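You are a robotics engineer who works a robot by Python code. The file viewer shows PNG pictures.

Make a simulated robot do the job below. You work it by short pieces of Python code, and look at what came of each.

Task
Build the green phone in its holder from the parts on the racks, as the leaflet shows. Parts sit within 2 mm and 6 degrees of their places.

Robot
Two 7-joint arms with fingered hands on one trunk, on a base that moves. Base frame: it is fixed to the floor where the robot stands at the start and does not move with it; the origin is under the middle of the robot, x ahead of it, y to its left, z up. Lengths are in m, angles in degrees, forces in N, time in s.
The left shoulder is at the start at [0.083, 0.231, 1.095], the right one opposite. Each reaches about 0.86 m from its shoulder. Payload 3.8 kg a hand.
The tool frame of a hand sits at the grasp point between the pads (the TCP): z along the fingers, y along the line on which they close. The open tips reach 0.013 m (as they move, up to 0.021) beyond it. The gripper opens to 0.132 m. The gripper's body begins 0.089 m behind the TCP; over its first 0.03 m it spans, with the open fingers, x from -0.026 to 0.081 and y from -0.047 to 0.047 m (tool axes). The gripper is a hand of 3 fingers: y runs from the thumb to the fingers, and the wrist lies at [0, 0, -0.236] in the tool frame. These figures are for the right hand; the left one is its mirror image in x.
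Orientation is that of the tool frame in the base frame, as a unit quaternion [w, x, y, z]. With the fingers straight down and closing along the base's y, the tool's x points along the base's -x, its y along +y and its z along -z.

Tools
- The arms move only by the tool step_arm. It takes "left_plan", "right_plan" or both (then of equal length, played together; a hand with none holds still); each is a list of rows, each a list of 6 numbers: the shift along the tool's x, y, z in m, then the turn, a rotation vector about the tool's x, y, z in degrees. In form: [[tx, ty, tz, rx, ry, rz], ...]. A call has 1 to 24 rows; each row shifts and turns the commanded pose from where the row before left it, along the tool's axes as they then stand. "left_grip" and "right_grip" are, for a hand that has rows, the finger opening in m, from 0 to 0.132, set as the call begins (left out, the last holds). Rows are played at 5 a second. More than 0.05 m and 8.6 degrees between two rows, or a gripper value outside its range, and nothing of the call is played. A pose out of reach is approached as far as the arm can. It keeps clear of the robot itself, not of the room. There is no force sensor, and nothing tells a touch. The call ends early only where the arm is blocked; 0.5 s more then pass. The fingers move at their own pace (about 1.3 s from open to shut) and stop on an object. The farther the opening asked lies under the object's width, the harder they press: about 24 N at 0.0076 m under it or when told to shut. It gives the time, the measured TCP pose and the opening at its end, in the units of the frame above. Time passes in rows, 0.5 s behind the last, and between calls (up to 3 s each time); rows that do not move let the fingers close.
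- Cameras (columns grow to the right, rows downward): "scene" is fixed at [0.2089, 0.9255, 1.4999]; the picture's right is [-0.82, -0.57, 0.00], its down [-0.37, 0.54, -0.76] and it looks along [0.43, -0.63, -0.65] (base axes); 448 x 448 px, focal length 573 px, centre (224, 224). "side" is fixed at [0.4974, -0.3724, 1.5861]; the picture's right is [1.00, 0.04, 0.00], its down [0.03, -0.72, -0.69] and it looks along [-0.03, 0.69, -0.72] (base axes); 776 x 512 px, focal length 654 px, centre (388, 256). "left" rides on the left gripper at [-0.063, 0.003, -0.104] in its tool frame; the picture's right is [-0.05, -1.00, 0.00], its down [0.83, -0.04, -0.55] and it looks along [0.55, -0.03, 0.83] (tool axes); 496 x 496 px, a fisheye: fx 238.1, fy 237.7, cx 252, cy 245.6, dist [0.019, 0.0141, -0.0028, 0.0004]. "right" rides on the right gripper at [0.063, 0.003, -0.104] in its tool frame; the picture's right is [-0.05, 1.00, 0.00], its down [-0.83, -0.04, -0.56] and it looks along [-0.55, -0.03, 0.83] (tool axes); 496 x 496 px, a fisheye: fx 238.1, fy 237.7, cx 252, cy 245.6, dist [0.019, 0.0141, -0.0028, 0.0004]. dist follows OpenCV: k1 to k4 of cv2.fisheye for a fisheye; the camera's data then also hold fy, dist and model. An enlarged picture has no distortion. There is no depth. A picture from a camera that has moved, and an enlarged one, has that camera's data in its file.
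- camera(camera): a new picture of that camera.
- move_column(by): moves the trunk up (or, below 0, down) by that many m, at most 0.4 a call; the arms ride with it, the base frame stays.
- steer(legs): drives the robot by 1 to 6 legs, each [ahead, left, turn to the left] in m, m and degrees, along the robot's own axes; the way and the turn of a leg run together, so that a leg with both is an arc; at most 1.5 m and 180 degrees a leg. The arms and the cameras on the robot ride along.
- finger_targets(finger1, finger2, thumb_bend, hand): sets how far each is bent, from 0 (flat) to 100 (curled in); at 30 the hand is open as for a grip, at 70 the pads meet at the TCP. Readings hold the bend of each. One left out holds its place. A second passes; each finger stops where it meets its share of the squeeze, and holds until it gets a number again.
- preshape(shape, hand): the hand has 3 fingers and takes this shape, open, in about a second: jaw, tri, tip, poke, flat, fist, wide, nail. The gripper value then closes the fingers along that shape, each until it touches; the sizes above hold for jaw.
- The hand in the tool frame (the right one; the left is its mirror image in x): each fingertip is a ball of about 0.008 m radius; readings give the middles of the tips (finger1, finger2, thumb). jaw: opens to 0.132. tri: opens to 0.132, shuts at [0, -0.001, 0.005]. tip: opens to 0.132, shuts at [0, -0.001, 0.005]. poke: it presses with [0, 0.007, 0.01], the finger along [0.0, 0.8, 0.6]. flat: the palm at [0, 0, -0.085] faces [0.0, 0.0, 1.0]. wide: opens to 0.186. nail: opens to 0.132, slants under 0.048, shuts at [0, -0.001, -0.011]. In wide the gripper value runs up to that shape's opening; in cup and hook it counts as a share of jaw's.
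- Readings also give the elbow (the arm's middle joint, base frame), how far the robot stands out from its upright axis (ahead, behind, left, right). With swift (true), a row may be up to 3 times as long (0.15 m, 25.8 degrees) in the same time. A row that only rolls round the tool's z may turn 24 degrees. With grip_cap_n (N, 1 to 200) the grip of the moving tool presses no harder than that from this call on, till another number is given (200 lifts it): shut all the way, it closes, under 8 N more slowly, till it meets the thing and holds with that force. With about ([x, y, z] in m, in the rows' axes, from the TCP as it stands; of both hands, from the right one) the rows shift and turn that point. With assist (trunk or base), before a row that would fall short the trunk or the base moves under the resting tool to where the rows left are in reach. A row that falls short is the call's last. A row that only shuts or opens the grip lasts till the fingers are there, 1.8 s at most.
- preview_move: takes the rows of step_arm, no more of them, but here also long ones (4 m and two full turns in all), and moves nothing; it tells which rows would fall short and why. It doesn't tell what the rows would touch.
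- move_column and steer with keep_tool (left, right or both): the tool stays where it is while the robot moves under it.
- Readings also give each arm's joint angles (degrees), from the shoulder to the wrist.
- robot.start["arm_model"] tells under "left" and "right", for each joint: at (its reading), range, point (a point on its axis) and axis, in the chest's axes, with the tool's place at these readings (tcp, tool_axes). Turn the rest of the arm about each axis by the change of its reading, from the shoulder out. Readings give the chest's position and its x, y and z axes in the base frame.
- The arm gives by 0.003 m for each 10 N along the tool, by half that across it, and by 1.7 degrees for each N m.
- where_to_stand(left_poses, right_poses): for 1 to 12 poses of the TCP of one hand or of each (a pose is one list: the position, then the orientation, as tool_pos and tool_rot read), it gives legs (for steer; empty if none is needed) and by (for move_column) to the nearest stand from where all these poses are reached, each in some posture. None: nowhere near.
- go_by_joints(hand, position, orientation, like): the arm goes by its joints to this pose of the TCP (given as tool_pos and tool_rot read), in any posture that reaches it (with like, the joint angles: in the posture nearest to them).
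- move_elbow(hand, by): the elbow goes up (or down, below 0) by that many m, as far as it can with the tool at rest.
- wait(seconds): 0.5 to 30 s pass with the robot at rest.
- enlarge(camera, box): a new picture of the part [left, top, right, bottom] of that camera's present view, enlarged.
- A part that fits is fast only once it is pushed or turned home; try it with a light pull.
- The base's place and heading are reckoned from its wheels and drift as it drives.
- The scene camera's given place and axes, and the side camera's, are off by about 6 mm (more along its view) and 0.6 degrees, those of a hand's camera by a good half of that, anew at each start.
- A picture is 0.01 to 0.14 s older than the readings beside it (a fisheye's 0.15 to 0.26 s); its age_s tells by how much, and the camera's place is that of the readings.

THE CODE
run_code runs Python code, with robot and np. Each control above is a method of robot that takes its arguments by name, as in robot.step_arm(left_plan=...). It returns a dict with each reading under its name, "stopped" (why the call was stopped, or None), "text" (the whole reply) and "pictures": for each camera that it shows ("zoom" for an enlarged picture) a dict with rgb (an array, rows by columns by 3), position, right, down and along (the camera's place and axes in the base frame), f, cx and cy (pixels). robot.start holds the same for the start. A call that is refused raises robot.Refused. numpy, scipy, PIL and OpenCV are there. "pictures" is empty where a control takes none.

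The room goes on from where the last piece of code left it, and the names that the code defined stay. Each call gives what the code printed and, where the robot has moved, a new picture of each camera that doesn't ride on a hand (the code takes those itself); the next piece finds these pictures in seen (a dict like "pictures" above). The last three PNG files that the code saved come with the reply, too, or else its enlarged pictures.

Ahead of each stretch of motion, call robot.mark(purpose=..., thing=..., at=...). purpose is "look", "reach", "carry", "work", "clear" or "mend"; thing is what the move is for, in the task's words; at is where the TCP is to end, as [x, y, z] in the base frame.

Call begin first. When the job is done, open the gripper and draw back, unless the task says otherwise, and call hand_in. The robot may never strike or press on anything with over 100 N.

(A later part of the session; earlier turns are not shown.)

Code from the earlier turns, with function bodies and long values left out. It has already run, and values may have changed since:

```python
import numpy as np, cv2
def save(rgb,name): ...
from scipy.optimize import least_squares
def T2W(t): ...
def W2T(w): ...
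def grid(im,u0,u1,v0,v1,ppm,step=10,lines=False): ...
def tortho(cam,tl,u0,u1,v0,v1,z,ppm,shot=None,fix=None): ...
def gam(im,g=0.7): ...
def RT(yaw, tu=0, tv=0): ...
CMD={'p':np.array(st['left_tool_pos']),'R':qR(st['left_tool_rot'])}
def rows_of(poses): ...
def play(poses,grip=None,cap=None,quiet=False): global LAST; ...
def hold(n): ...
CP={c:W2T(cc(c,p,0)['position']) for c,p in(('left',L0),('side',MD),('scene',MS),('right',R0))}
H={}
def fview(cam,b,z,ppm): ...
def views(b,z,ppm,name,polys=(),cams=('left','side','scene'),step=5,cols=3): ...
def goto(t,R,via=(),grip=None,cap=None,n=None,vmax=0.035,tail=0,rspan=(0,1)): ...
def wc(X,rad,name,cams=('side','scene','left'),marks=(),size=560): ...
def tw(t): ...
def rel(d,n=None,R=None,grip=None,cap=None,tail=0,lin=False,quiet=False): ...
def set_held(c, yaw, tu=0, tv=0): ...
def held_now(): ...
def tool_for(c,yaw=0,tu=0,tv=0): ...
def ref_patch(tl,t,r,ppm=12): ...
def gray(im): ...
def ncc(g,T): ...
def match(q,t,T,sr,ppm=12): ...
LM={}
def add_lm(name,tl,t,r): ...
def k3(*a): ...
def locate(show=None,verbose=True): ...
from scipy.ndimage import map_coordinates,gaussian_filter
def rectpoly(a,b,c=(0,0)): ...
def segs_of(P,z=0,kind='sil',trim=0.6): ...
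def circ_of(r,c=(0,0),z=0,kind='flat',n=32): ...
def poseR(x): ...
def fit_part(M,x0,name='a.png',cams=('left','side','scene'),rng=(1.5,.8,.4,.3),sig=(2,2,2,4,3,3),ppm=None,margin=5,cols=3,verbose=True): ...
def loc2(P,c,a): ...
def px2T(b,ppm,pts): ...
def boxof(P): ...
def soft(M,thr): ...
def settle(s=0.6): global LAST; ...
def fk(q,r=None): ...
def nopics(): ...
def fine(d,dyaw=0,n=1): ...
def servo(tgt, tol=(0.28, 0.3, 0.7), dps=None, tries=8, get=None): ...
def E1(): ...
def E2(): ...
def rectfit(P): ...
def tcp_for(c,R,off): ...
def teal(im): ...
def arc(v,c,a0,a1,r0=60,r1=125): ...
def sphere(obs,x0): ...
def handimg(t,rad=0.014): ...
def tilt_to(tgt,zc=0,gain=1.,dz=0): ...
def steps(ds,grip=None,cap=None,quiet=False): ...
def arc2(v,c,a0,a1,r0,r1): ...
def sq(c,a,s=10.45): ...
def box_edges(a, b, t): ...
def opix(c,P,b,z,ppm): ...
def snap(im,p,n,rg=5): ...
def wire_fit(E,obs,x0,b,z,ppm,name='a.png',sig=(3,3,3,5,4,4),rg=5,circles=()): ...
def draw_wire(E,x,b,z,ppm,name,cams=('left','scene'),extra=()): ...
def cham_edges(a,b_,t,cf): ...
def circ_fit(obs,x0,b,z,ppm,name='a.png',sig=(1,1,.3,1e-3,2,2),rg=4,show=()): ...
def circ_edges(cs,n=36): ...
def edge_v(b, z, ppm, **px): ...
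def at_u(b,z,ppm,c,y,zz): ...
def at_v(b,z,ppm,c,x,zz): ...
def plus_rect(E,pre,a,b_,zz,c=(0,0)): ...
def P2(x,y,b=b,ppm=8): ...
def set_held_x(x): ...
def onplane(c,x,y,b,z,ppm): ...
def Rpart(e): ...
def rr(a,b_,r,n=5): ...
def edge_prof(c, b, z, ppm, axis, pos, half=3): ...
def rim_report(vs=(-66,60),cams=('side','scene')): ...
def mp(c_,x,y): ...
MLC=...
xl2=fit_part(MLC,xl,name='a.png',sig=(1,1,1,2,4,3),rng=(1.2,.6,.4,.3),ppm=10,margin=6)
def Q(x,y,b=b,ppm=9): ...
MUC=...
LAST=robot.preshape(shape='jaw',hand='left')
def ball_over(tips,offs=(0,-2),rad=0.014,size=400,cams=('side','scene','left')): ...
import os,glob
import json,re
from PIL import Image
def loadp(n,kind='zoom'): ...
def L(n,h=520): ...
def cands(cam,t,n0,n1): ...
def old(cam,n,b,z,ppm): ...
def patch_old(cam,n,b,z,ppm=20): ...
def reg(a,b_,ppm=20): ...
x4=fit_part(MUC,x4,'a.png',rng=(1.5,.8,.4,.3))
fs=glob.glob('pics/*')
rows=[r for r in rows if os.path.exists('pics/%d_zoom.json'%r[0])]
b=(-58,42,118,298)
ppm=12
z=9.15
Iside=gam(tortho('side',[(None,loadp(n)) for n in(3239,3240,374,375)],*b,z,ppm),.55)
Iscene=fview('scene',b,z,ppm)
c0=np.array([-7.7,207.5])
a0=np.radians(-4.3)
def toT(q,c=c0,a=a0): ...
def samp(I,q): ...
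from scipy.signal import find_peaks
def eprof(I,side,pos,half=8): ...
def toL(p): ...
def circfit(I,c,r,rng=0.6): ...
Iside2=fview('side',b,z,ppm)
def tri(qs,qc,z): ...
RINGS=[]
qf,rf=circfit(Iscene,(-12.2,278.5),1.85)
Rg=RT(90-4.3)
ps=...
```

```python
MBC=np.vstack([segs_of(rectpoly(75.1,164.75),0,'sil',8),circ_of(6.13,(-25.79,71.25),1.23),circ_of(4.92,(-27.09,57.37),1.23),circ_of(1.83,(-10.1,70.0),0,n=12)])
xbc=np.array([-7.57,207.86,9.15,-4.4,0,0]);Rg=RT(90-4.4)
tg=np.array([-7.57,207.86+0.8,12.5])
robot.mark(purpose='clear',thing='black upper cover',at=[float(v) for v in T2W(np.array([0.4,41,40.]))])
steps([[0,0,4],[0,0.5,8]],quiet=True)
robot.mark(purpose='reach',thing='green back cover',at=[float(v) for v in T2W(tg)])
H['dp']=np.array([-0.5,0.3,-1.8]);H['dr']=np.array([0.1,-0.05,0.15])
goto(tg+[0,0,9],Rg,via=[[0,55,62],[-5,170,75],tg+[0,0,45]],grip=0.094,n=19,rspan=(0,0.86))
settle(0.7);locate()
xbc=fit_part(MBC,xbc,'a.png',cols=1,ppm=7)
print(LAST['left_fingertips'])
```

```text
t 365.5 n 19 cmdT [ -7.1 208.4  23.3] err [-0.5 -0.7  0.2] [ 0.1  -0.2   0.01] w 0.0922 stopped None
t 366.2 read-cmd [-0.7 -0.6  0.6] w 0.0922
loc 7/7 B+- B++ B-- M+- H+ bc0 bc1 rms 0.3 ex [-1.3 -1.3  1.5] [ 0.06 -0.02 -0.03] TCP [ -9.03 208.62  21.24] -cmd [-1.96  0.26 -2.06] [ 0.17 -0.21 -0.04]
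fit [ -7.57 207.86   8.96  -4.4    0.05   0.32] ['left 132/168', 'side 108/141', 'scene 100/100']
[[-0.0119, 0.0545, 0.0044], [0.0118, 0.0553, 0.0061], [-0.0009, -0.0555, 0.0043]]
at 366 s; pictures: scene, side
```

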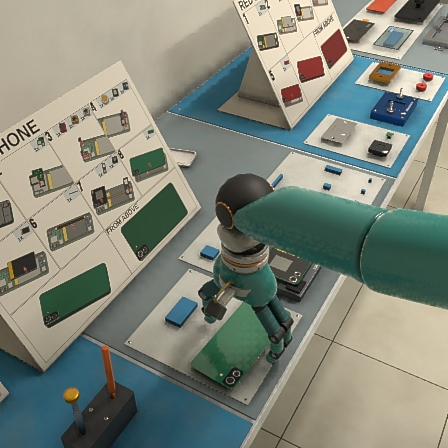

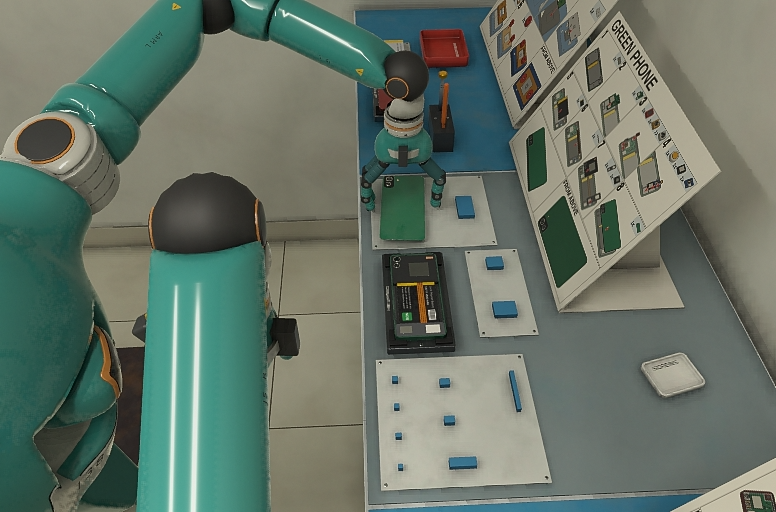

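```python
print(Image.open('a.png').size)
im=Image.open('a.png');im.thumbnail((1400,1500));im.save('c.png')
x4=fit_part(MUC,x4,None,cams=('side','scene'));xl3=fit_part(MLC,xl2,None,cams=('side','scene'))
rim_report(vs=(-66,0,60))
views((-45,45,-90,90),19.0,8,'b.png',cams=('side','scene'),step=10,cols=1)
```

```text
(1260, 2037)
fit [ 0.1  50.53 19.11  0.08  0.38  0.24] ['side 140/167', 'scene 126/135']
fit [  0.15 -67.03  18.54   0.07   0.32  -0.21] ['side 146/148', 'scene 0/0']
v -66 side -u [(-34.62, 26), (-34.88, 27), (-36.58, 7), (-37.02, 7)] +u [(37.12, 6), (36.83, 20), (35.02, 23), (34.73, 26)]
v -66 scene -u [] +u []
v 0 side -u [(-32.83, 2), (-34.58, 3), (-35.02, 8), (-35.38, 2), (-36.48, 2), (-36.92, 6), (-37.33, 2)] +u [(37.08, 2), (36.73, 11), (35.08, 12), (34.73, 2), (33.98, 5), (31.98, 3)]
v 0 scene -u [] +u []
v 60 side -u [(-31.73, 9), (-34.58, 11), (-34.92, 10), (-36.62, 14), (-37.02, 16), (-37.38, 9)] +u [(37.17, 6), (36.83, 19), (35.08, 23), (34.73, 17)]
v 60 scene -u [(-31.77, 17), (-34.58, 13), (-34.98, 9), (-36.62, 12)] +u [(37.92, 2), (34.77, 7), (34.08, 3), (33.48, 7), (33.08, 5)]
side -v [(-78.28, 3), (-78.62, 13), (-78.92, 5), (-79.42, 3), (-81.12, 6)] +v [(83.53, 12), (82.97, 3), (81.88, 7), (80.03, 4), (79.47, 16), (79.08, 11)]
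scene -v [] +v [(82.33, 3), (81.83, 15), (79.97, 5), (79.53, 11), (79.12, 3)]
at 366 s; pictures: c.png, b.png
```

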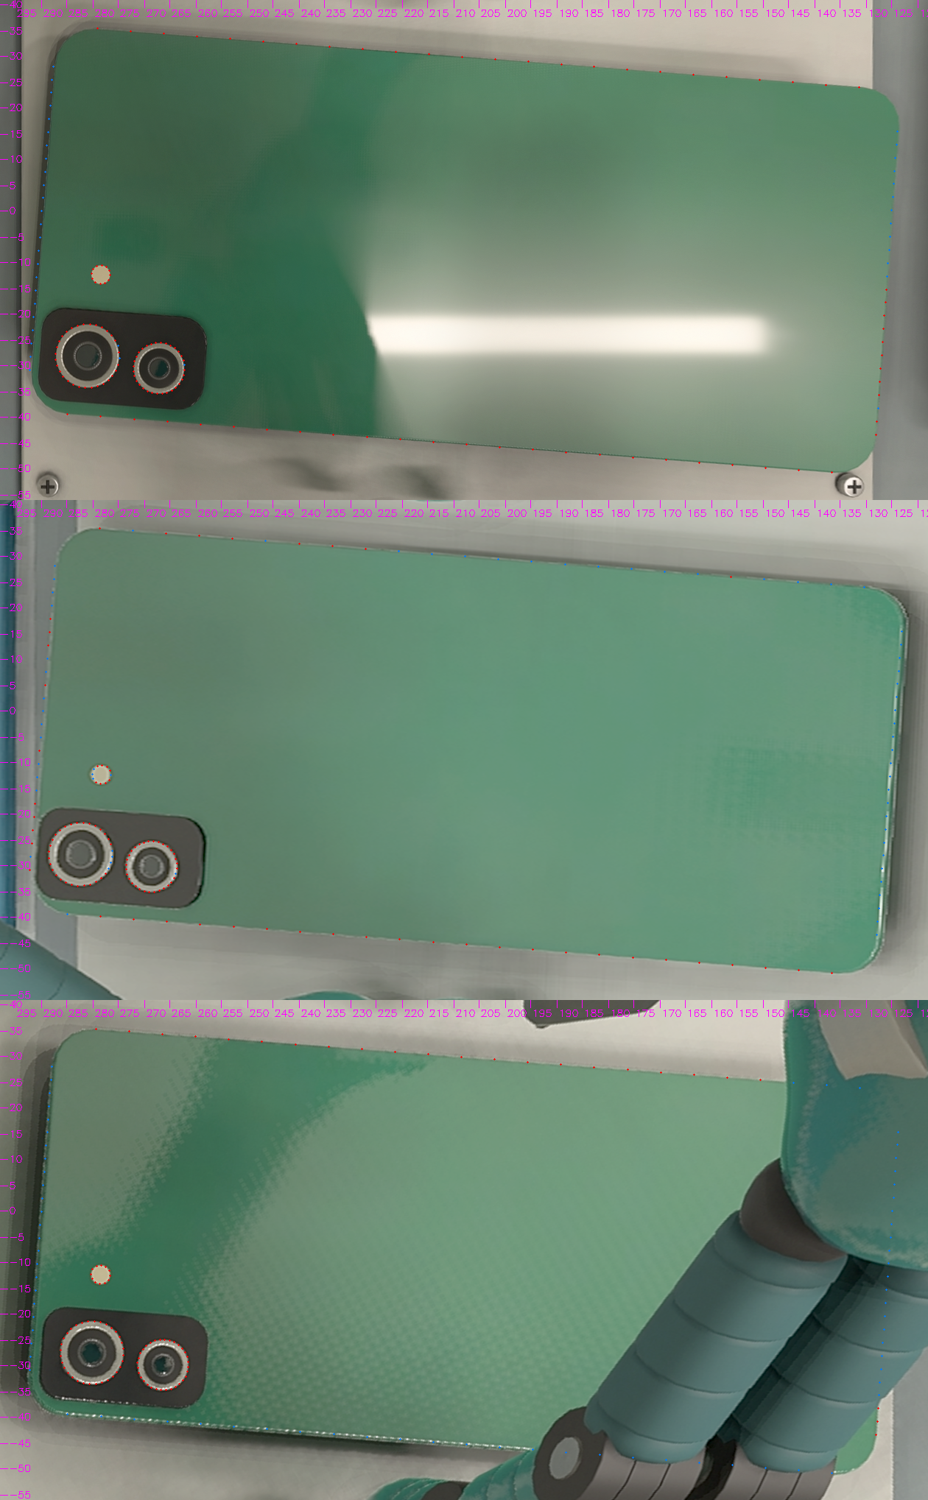

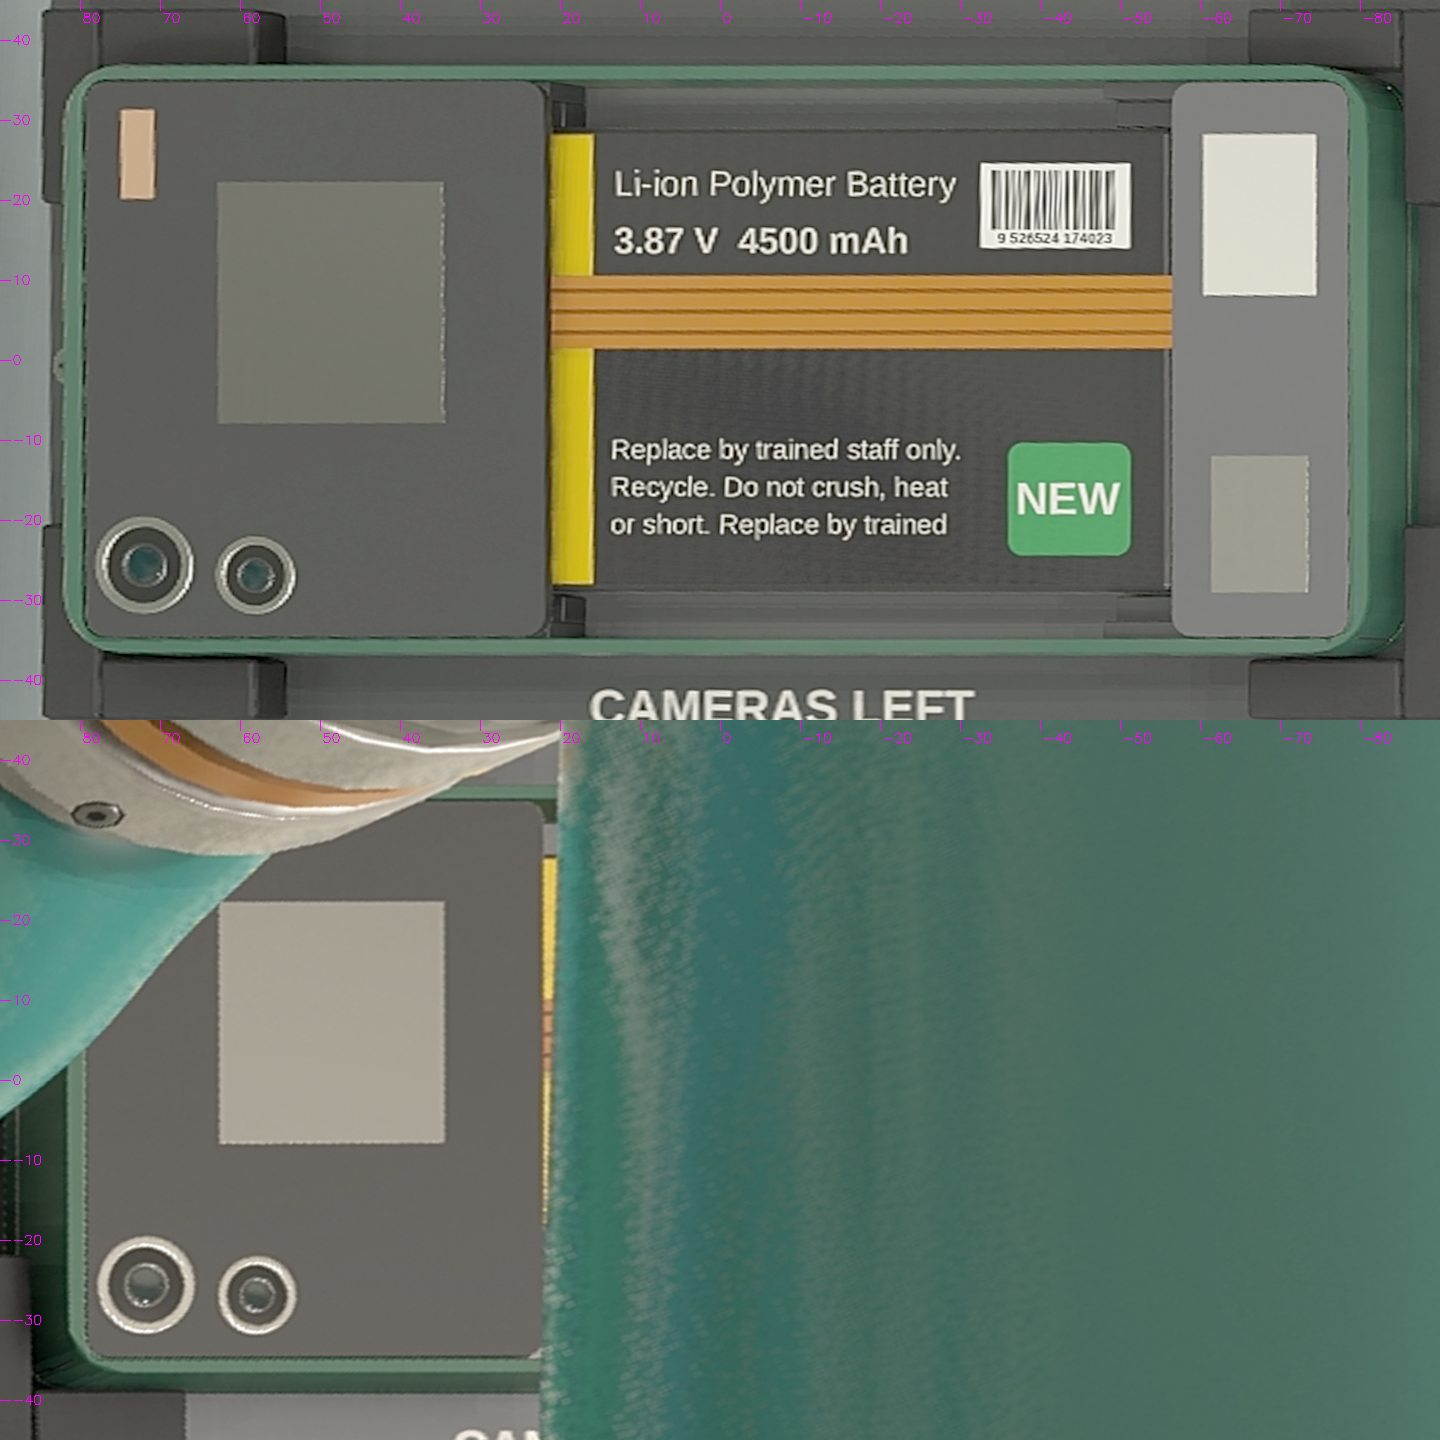

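```python
rel([0.8,0,-8.7],n=3);settle(0.6);locate()
print(LAST['left_fingertips'])
for tp_ in LAST['left_fingertips']:print(W2T(tw(np.array(tp_)*1e3)).round(1))
```

```text
t 367.1 n 3 cmdT [ -6.3 208.4  14.6] err [-0.5  0.1  0. ] [ 0.1  -0.2  -0.15] w 0.0922 stopped None
t 367.7 read-cmd [-0.5  0.1  0.1] w 0.0922
loc 8/8 B+- B-- H+ txt0 txt1 txt2 bc0 bc1 rms 0.3 ex [-2.  -0.8  2.6] [-0.07 -0.08  0.05] TCP [ -8.24 209.07  12.52] -cmd [-1.97  0.71 -2.08] [ 0.19 -0.25 -0.03]
[[-0.0119, 0.0545, 0.0044], [0.0118, 0.0553, 0.0061], [-0.0009, -0.0555, 0.0043]]
[-61.6 225.3   8. ]
[-64.3 201.7   6.2]
[ 47.2 205.5   8.4]
at 368 s; pictures: scene, side, 5505_zoom.png, 5506_zoom.png, 5507_zoom.png
```

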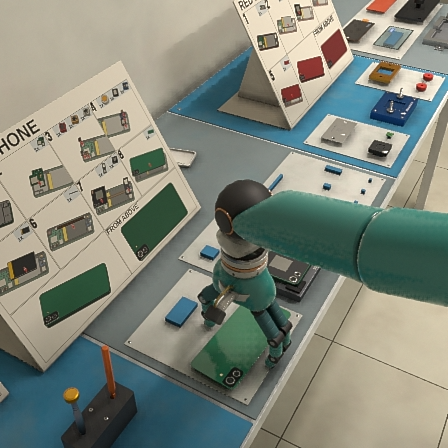

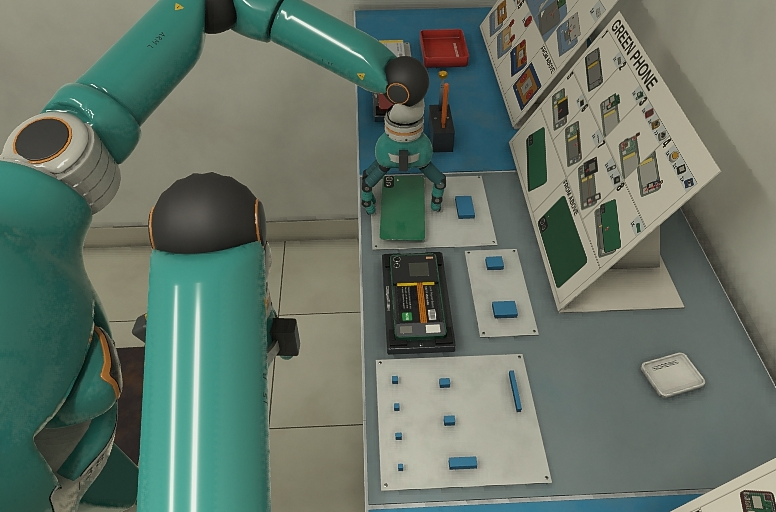

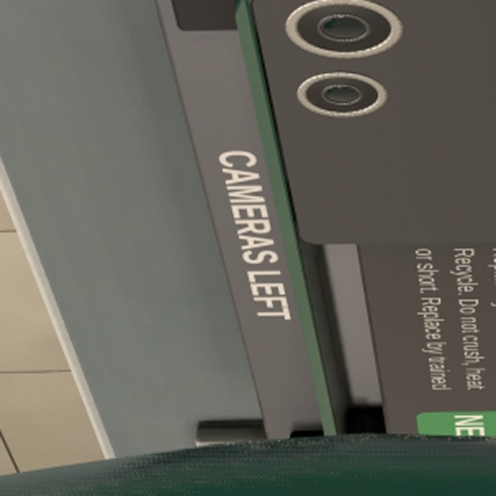

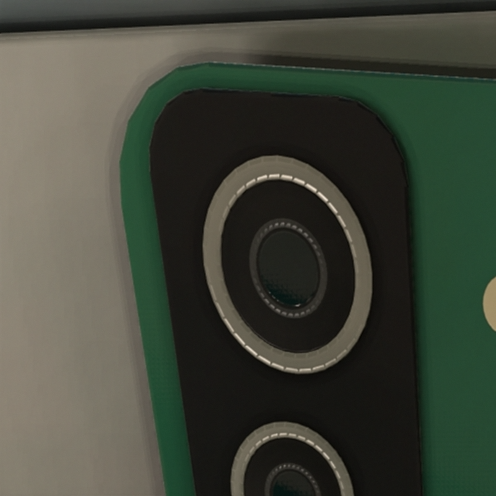

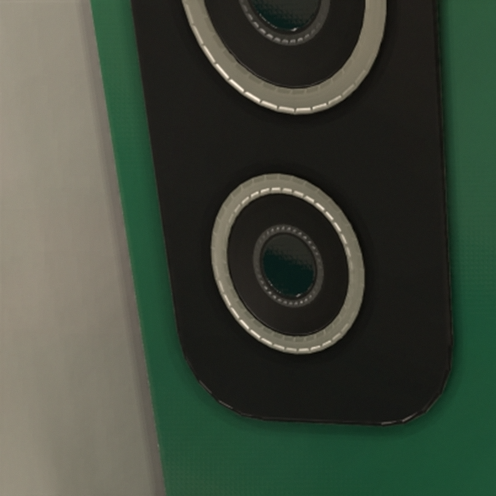

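```python
LM.pop('bc0');LM.pop('bc1')
play(hold(1),grip=0.0,cap=6)
settle(0.6);locate()
def fitbc(x0,name='a.png',**k):
    x=fit_part(MBC,x0,'c.png',cols=1,ppm=7,**k);im=Image.open('c.png');im.thumbnail((1400,1500));os.remove('c.png');im.save(name);return x
xbc=fitbc(xbc);set_held_x(xbc)
print(LAST['left_fingertips'])
o=wc(T2W(np.array([-8,208,9.])),0.065,'b.png',size=620)
```

```text
t 369.2 n 1 cmdT [ -6.3 208.4  14.6] err [-0.5  0.2  0.3] [ 0.1  -0.2  -0.15] w 0.0721 stopped None
t 369.8 read-cmd [-0.5  0.1  0.2] w 0.0711
loc 7/7 B+- B-- H+ txt0 txt1 txt2 txt3 rms 0.3 ex [-1.9 -0.8  2.5] [-0.06 -0.07  0.04] TCP [ -8.22 209.14  12.71] -cmd [-1.95  0.78 -1.89] [ 0.2  -0.25 -0.02]
fit [ -8.2  207.6    8.84  -4.85  -0.12   0.53] ['left 64/76', 'side 34/59', 'scene 28/43']
held at [ 1.55 -0.12  3.87]
[[-0.0113, 0.0412, 0.0049], [0.011, 0.0409, 0.004], [-0.0001, -0.047, 0.0037]]
at 370 s; pictures: scene, side, a.png, b.png
```

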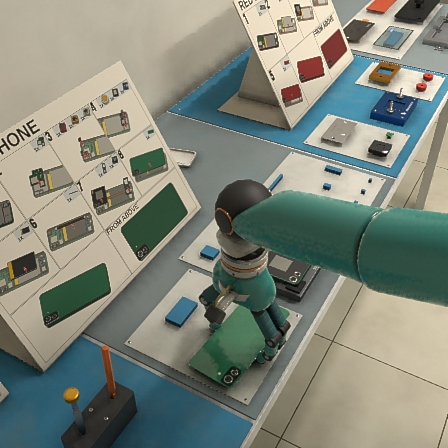

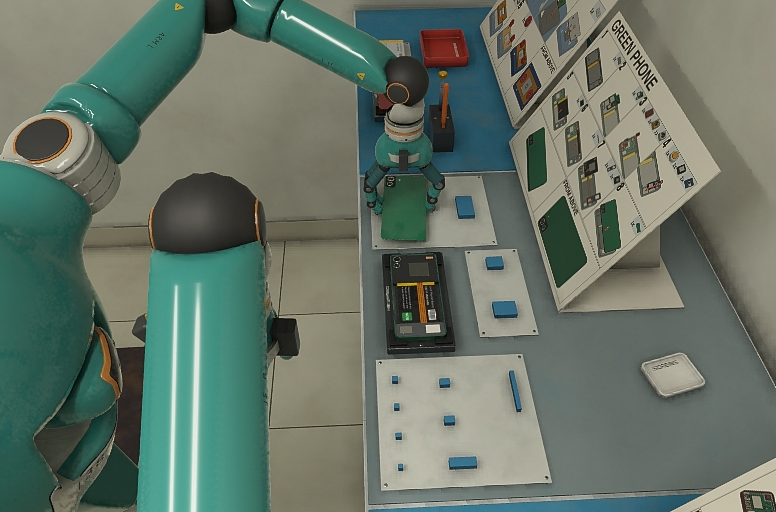

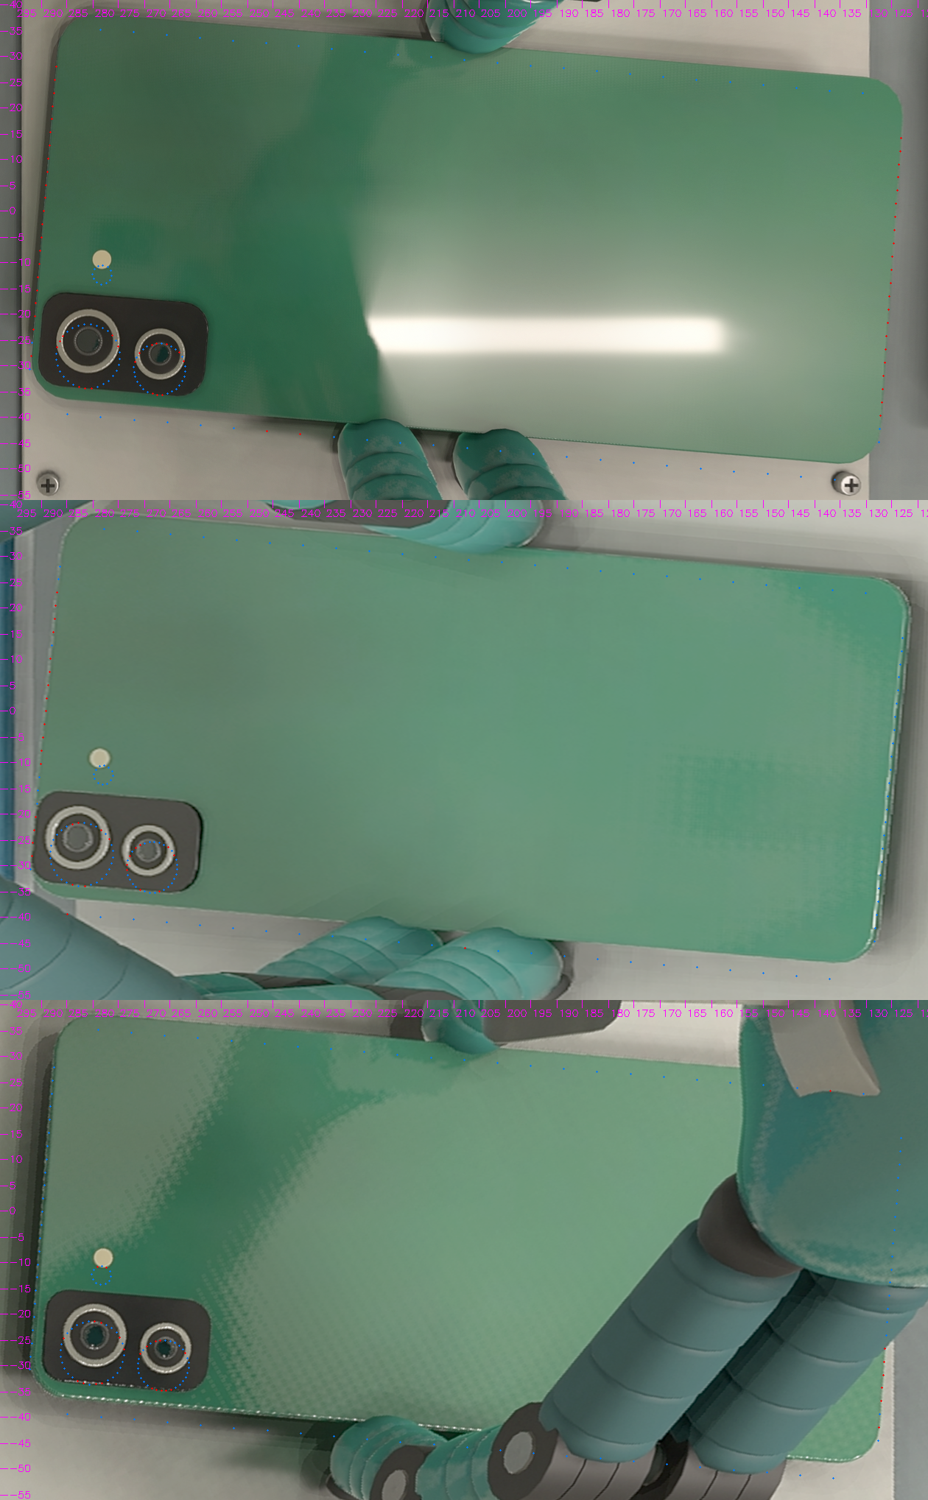

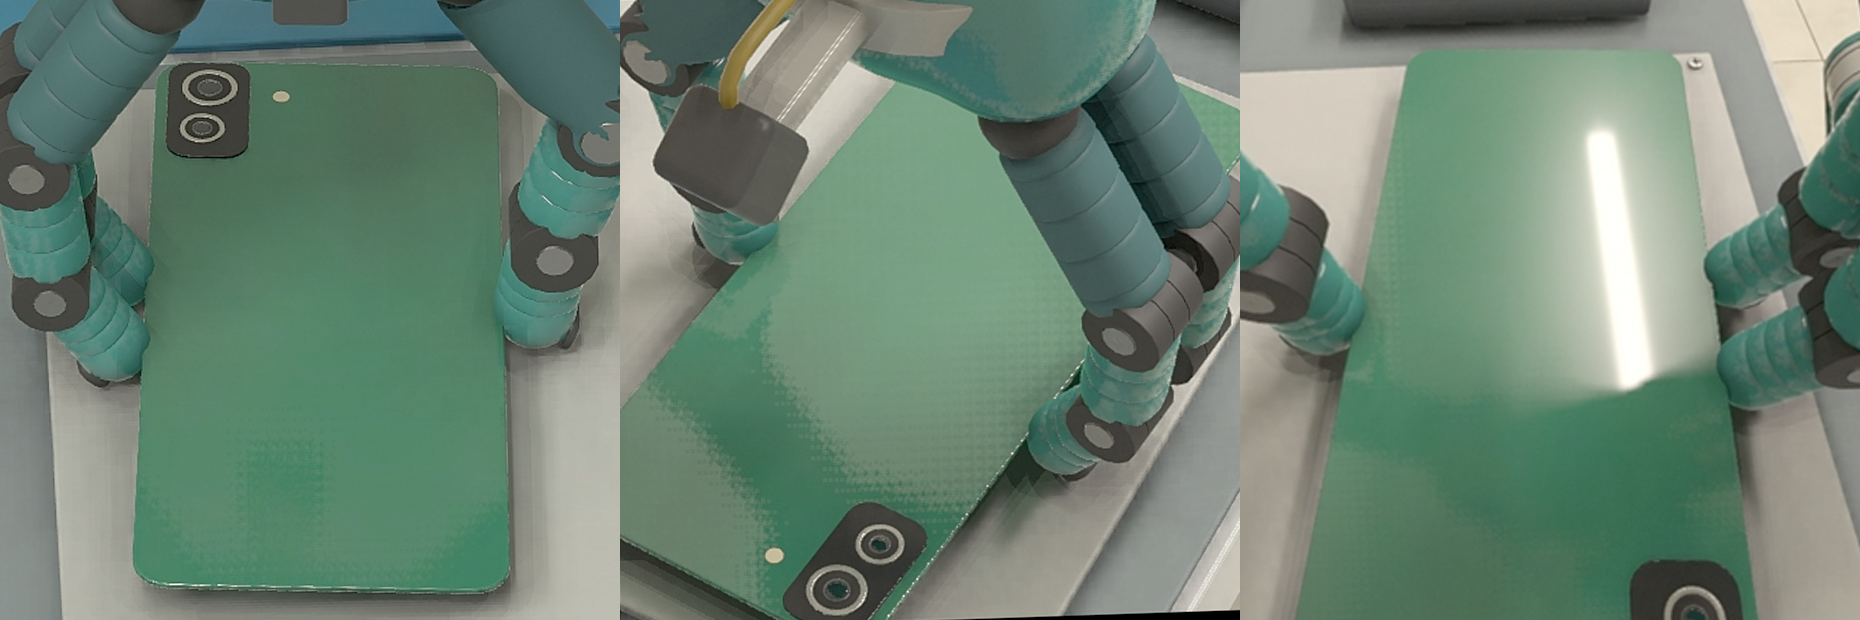

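```python
xbc=fitbc([-5.1,207.7,9.2,-4.85,0,0],rng=(2,1.2,.8,.4,.3));set_held_x(xbc)
print(held_now())
```

```text
fit [ -5.01 207.52   9.15  -4.83   0.03   1.08] ['left 110/165', 'side 112/136', 'scene 95/102']
held at [ 1.37 -3.31  3.57]
(array([ -5.0126, 207.5237,   9.1474]), array([-4.827 ,  0.0306,  1.0772]))
at 370 s; pictures: a.png
```

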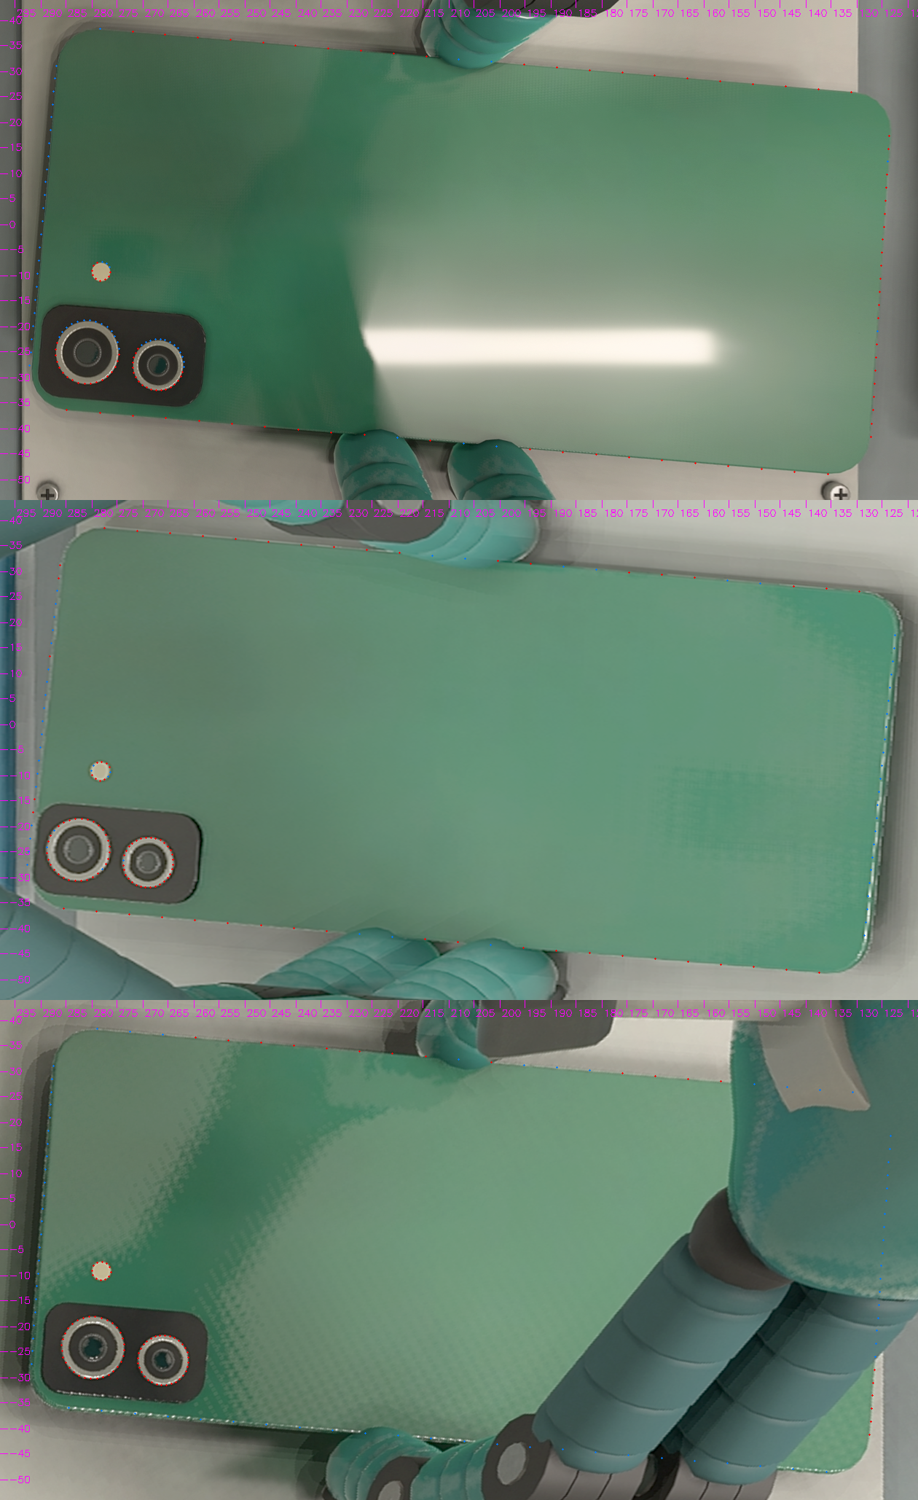

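```python
MBC=np.vstack([segs_of(rectpoly(75.1,164.75),-0.19,'sil',8),circ_of(6.13,(-25.79,71.25),1.23),circ_of(4.92,(-27.09,57.37),1.23),circ_of(1.83,(-10.1,70.0),0,n=12)])
xbc=fit_part(MBC,xbc+[0,0,.19,0,0,-.3],None,ppm=7);set_held_x(xbc)
t,R=tool_for(np.array([0.09,0.52,27.0]),0,0,0);print(t)
robot.mark(purpose='carry',thing='green back cover',at=[float(v) for v in T2W(t-[0,0,6])])
p0=W2T(H['p'])
H['dp']=np.array([-1.3,0.3,-2.0]);H['dr']=np.array([0.15,-0.15,0.05])
goto(t,R,via=[p0+[0.6,0,22],p0+[1,-10,52],t+[0,50,32],t+[0,0,16]],n=16,rspan=(0.2,0.8))
settle(0.8);locate()
c,e=held_now();print(c,e)
xbc=fitbc([c[0],c[1],c[2],e[0],e[1],e[2]],rng=(2.5,1.5,.8,.4,.3));set_held_x(xbc)
print(LAST['left_fingertips'])
```

```text
fit [ -5.03 207.53   9.27  -4.84  -0.03   0.93] ['left 111/168', 'side 126/134', 'scene 95/103']
held at [ 1.37 -3.29  3.45]
[-3.2745  1.8568 30.3878]
t 373.4 n 16 cmdT [-2.   1.6 32.4] err [2.3 1.  0.1] [-0.05  0.39 -0.14] w 0.0711 stopped None
t 374.2 read-cmd [2.2 1.  0.2] w 0.0711
loc 4/4 B-+ M+- S+- H+ rms 0.2 ex [-1.6  0.1  3.1] [ 0.03 -0.04  0.06] TCP [-2.12  1.37 29.85] -cmd [-0.15 -0.18 -2.54] [ 0.05  0.39 -0.2 ]
[ 1.2021  0.0169 26.4282] [-0.2543 -0.0957  0.5413]
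fit [ 1.55  0.01 25.88 -0.28 -0.63  1.76] ['left 131/169', 'side 65/74', 'scene 101/106']
held at [ 1.38 -3.64  4.  ]
[[-0.0113, 0.0412, 0.0049], [0.011, 0.0409, 0.004], [-0.0001, -0.047, 0.0037]]
at 374 s; pictures: scene, side, a.png
```

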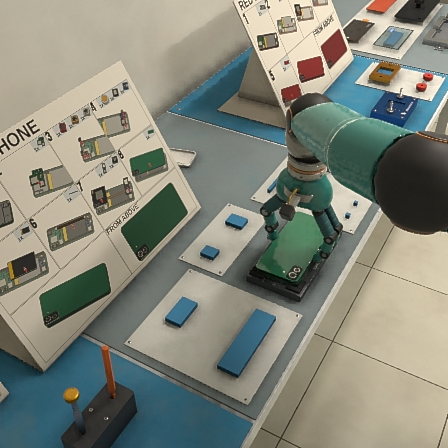

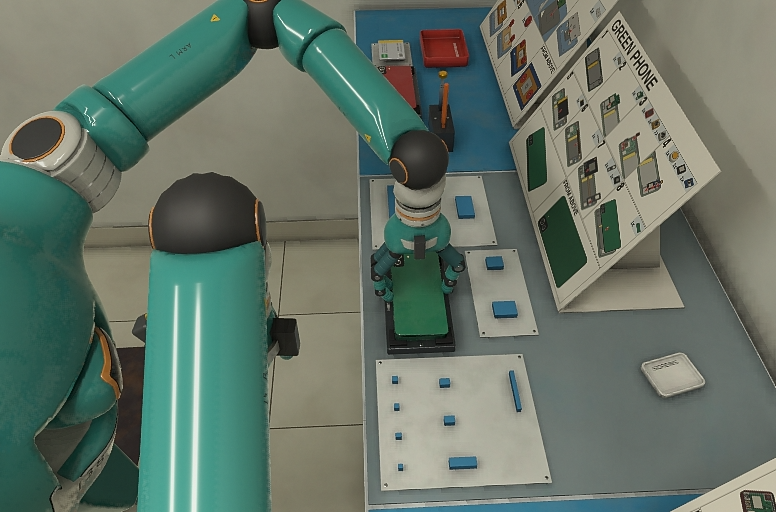

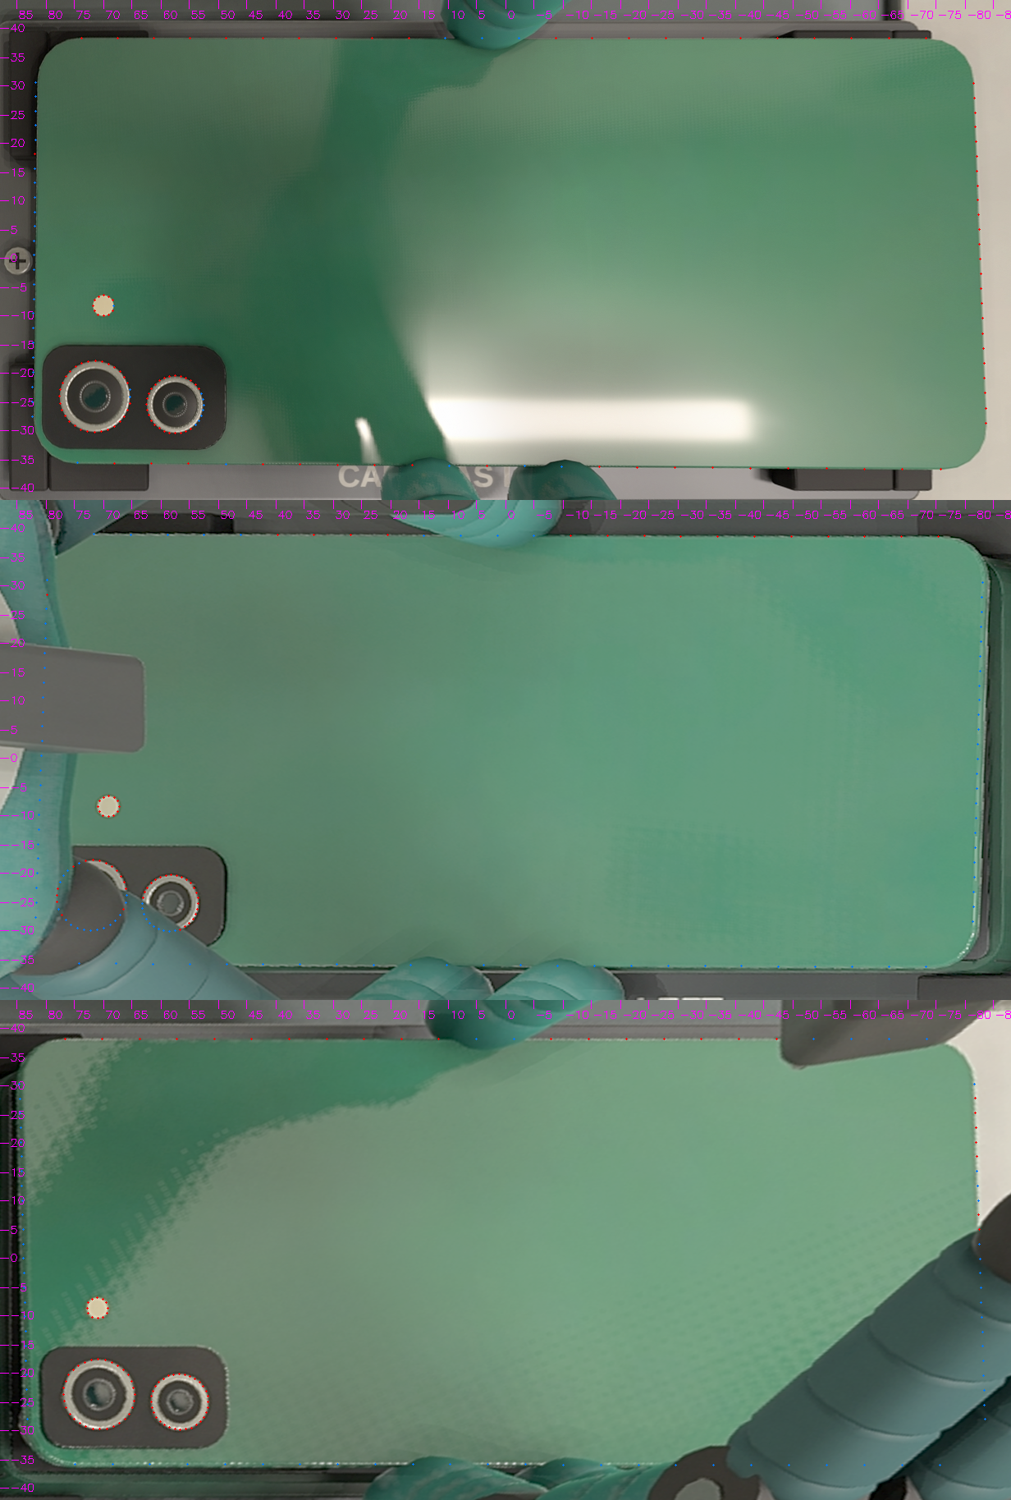

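```python
for tp_ in LAST['left_fingertips']:print(W2T(tw(np.array(tp_)*1e3)).round(1))
t,R=tool_for(np.array([0.25,0.45,22.8]),0,0,0.2);print(t)
goto(t,R,n=3)
settle(0.7);locate()
c,e=held_now();print(c,e)
xbc=fitbc([c[0],c[1],c[2],e[0],e[1],e[2]],rng=(2,1.2,.8,.4,.3));set_held_x(xbc)
print(LAST['left_fingertips'])
```

```text
[-43.3  12.7  24.6]
[-43.   -9.6  25.4]
[44.9  1.5 26.6]
[-3.5385  1.7541 26.6829]
t 375.1 n 3 cmdT [-3.4  1.9 29.2] err [-0.4  1.1 -0.4] [ 0.21  0.47 -0.32] w 0.0711 stopped None
t 375.8 read-cmd [-0.2  1.1 -0.3] w 0.0711
loc 4/4 B-+ M+- S+- H+ rms 0.3 ex [-1.   0.3  1.6] [ 0.01 -0.07  0.09] TCP [-4.94  2.22 27.5 ] -cmd [-1.56  0.28 -1.72] [ 0.22  0.29 -0.2 ]
[-1.148   0.923  23.6215] [0.0065 0.163  0.0958]
fit [-1.11  0.9  23.59  0.    0.27  0.31] ['left 117/167', 'side 56/65', 'scene 105/106']
held at [ 1.4  -3.68  4.03]
[[-0.0113, 0.0412, 0.0049], [0.011, 0.0409, 0.004], [-0.0001, -0.047, 0.0037]]
at 376 s; pictures: scene, side, a.png
```

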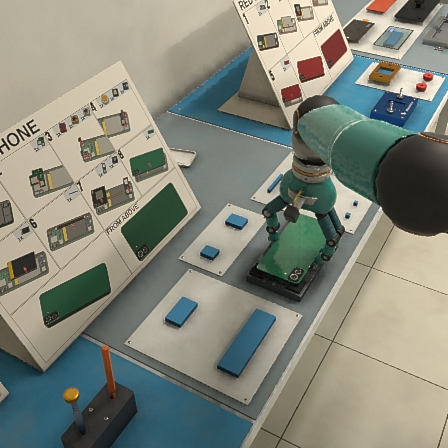

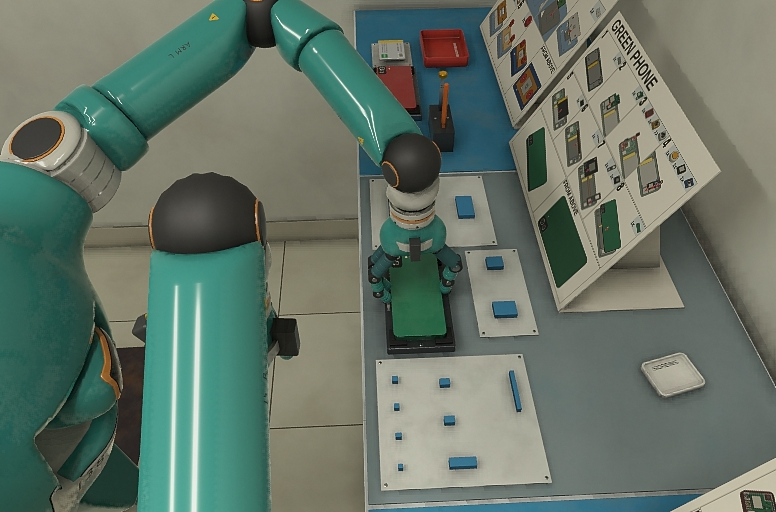

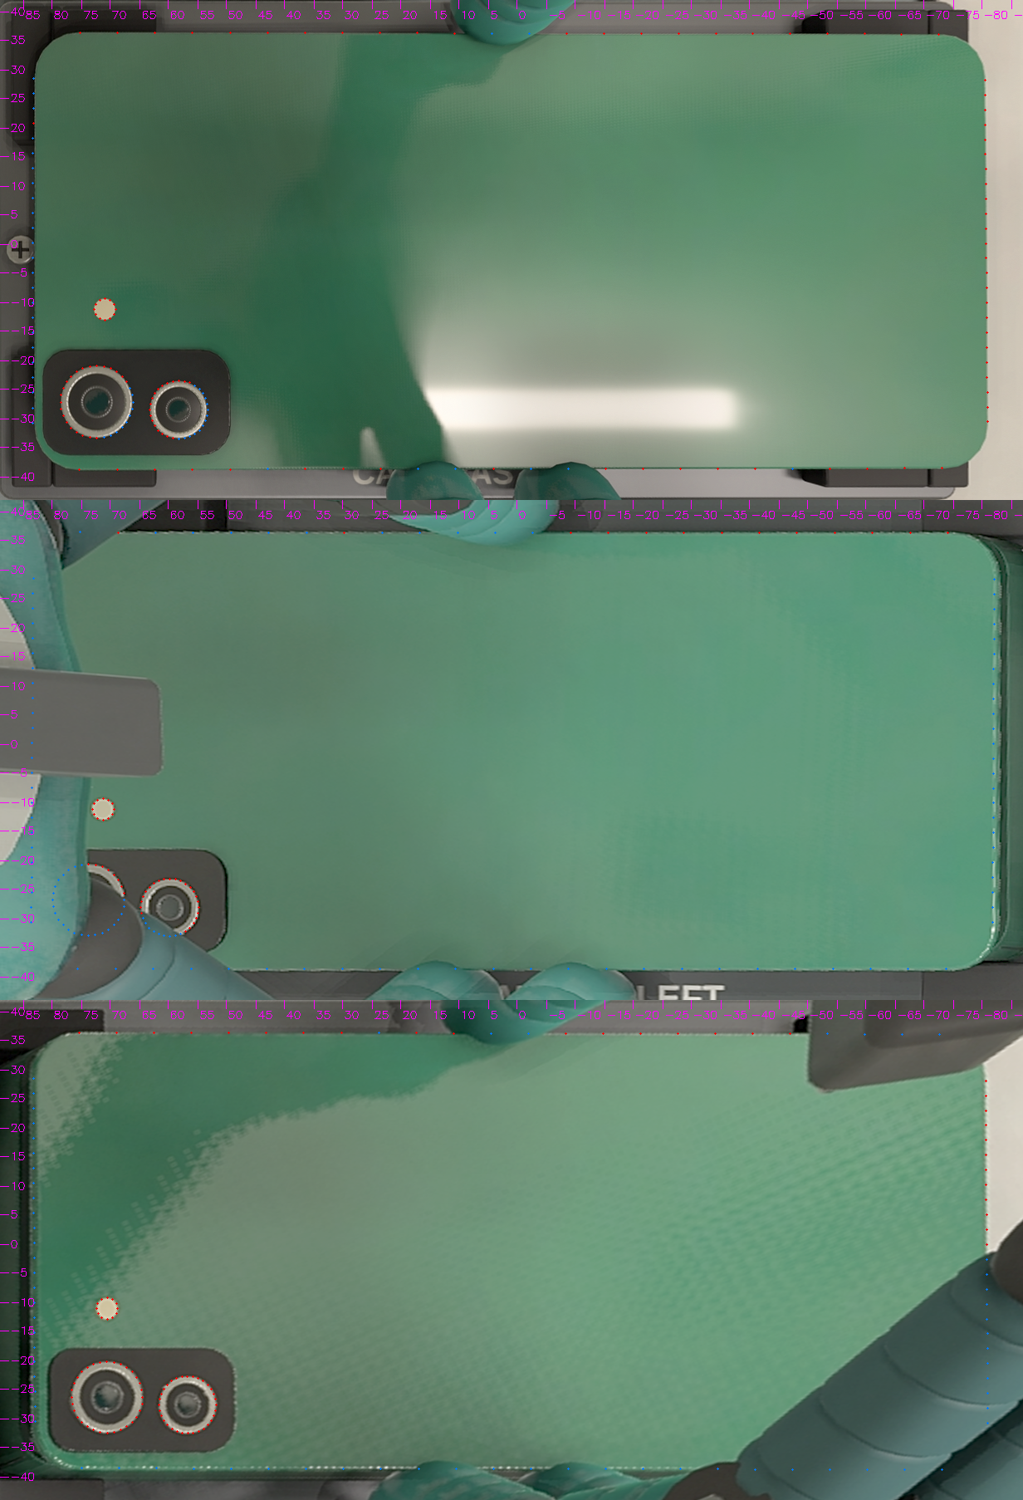

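```python
fine([0.95,-0.3,-1.6],0,1)
c,e=held_now()
xbc=fitbc([c[0],c[1],c[2],e[0],e[1],e[2]],rng=(1.5,.8,.4,.3));set_held_x(xbc)
print(LAST['left_fingertips'])
```

```text
t 377.0 read-cmd [0.8 1.1 1.3] w 0.0711
ask [ 0.95 -0.3  -1.6   0.    0.    0.  ] got [ 1.36 -0.42 -1.07  0.04  0.05 -0.01] n 4 dp [-1.15  0.16 -1.2 ] ex [-1.1  0.6  2. ]
   held [ 0.25  0.48 22.52] [-0.01  0.31  0.37]
fit [ 0.24  0.49 22.5  -0.    0.28  0.38] ['left 117/168', 'side 58/68', 'scene 99/106']
held at [ 1.4  -3.67  4.05]
[[-0.0113, 0.0412, 0.0049], [0.011, 0.0409, 0.004], [-0.0001, -0.047, 0.0037]]
at 377 s; pictures: scene, side, a.png
```

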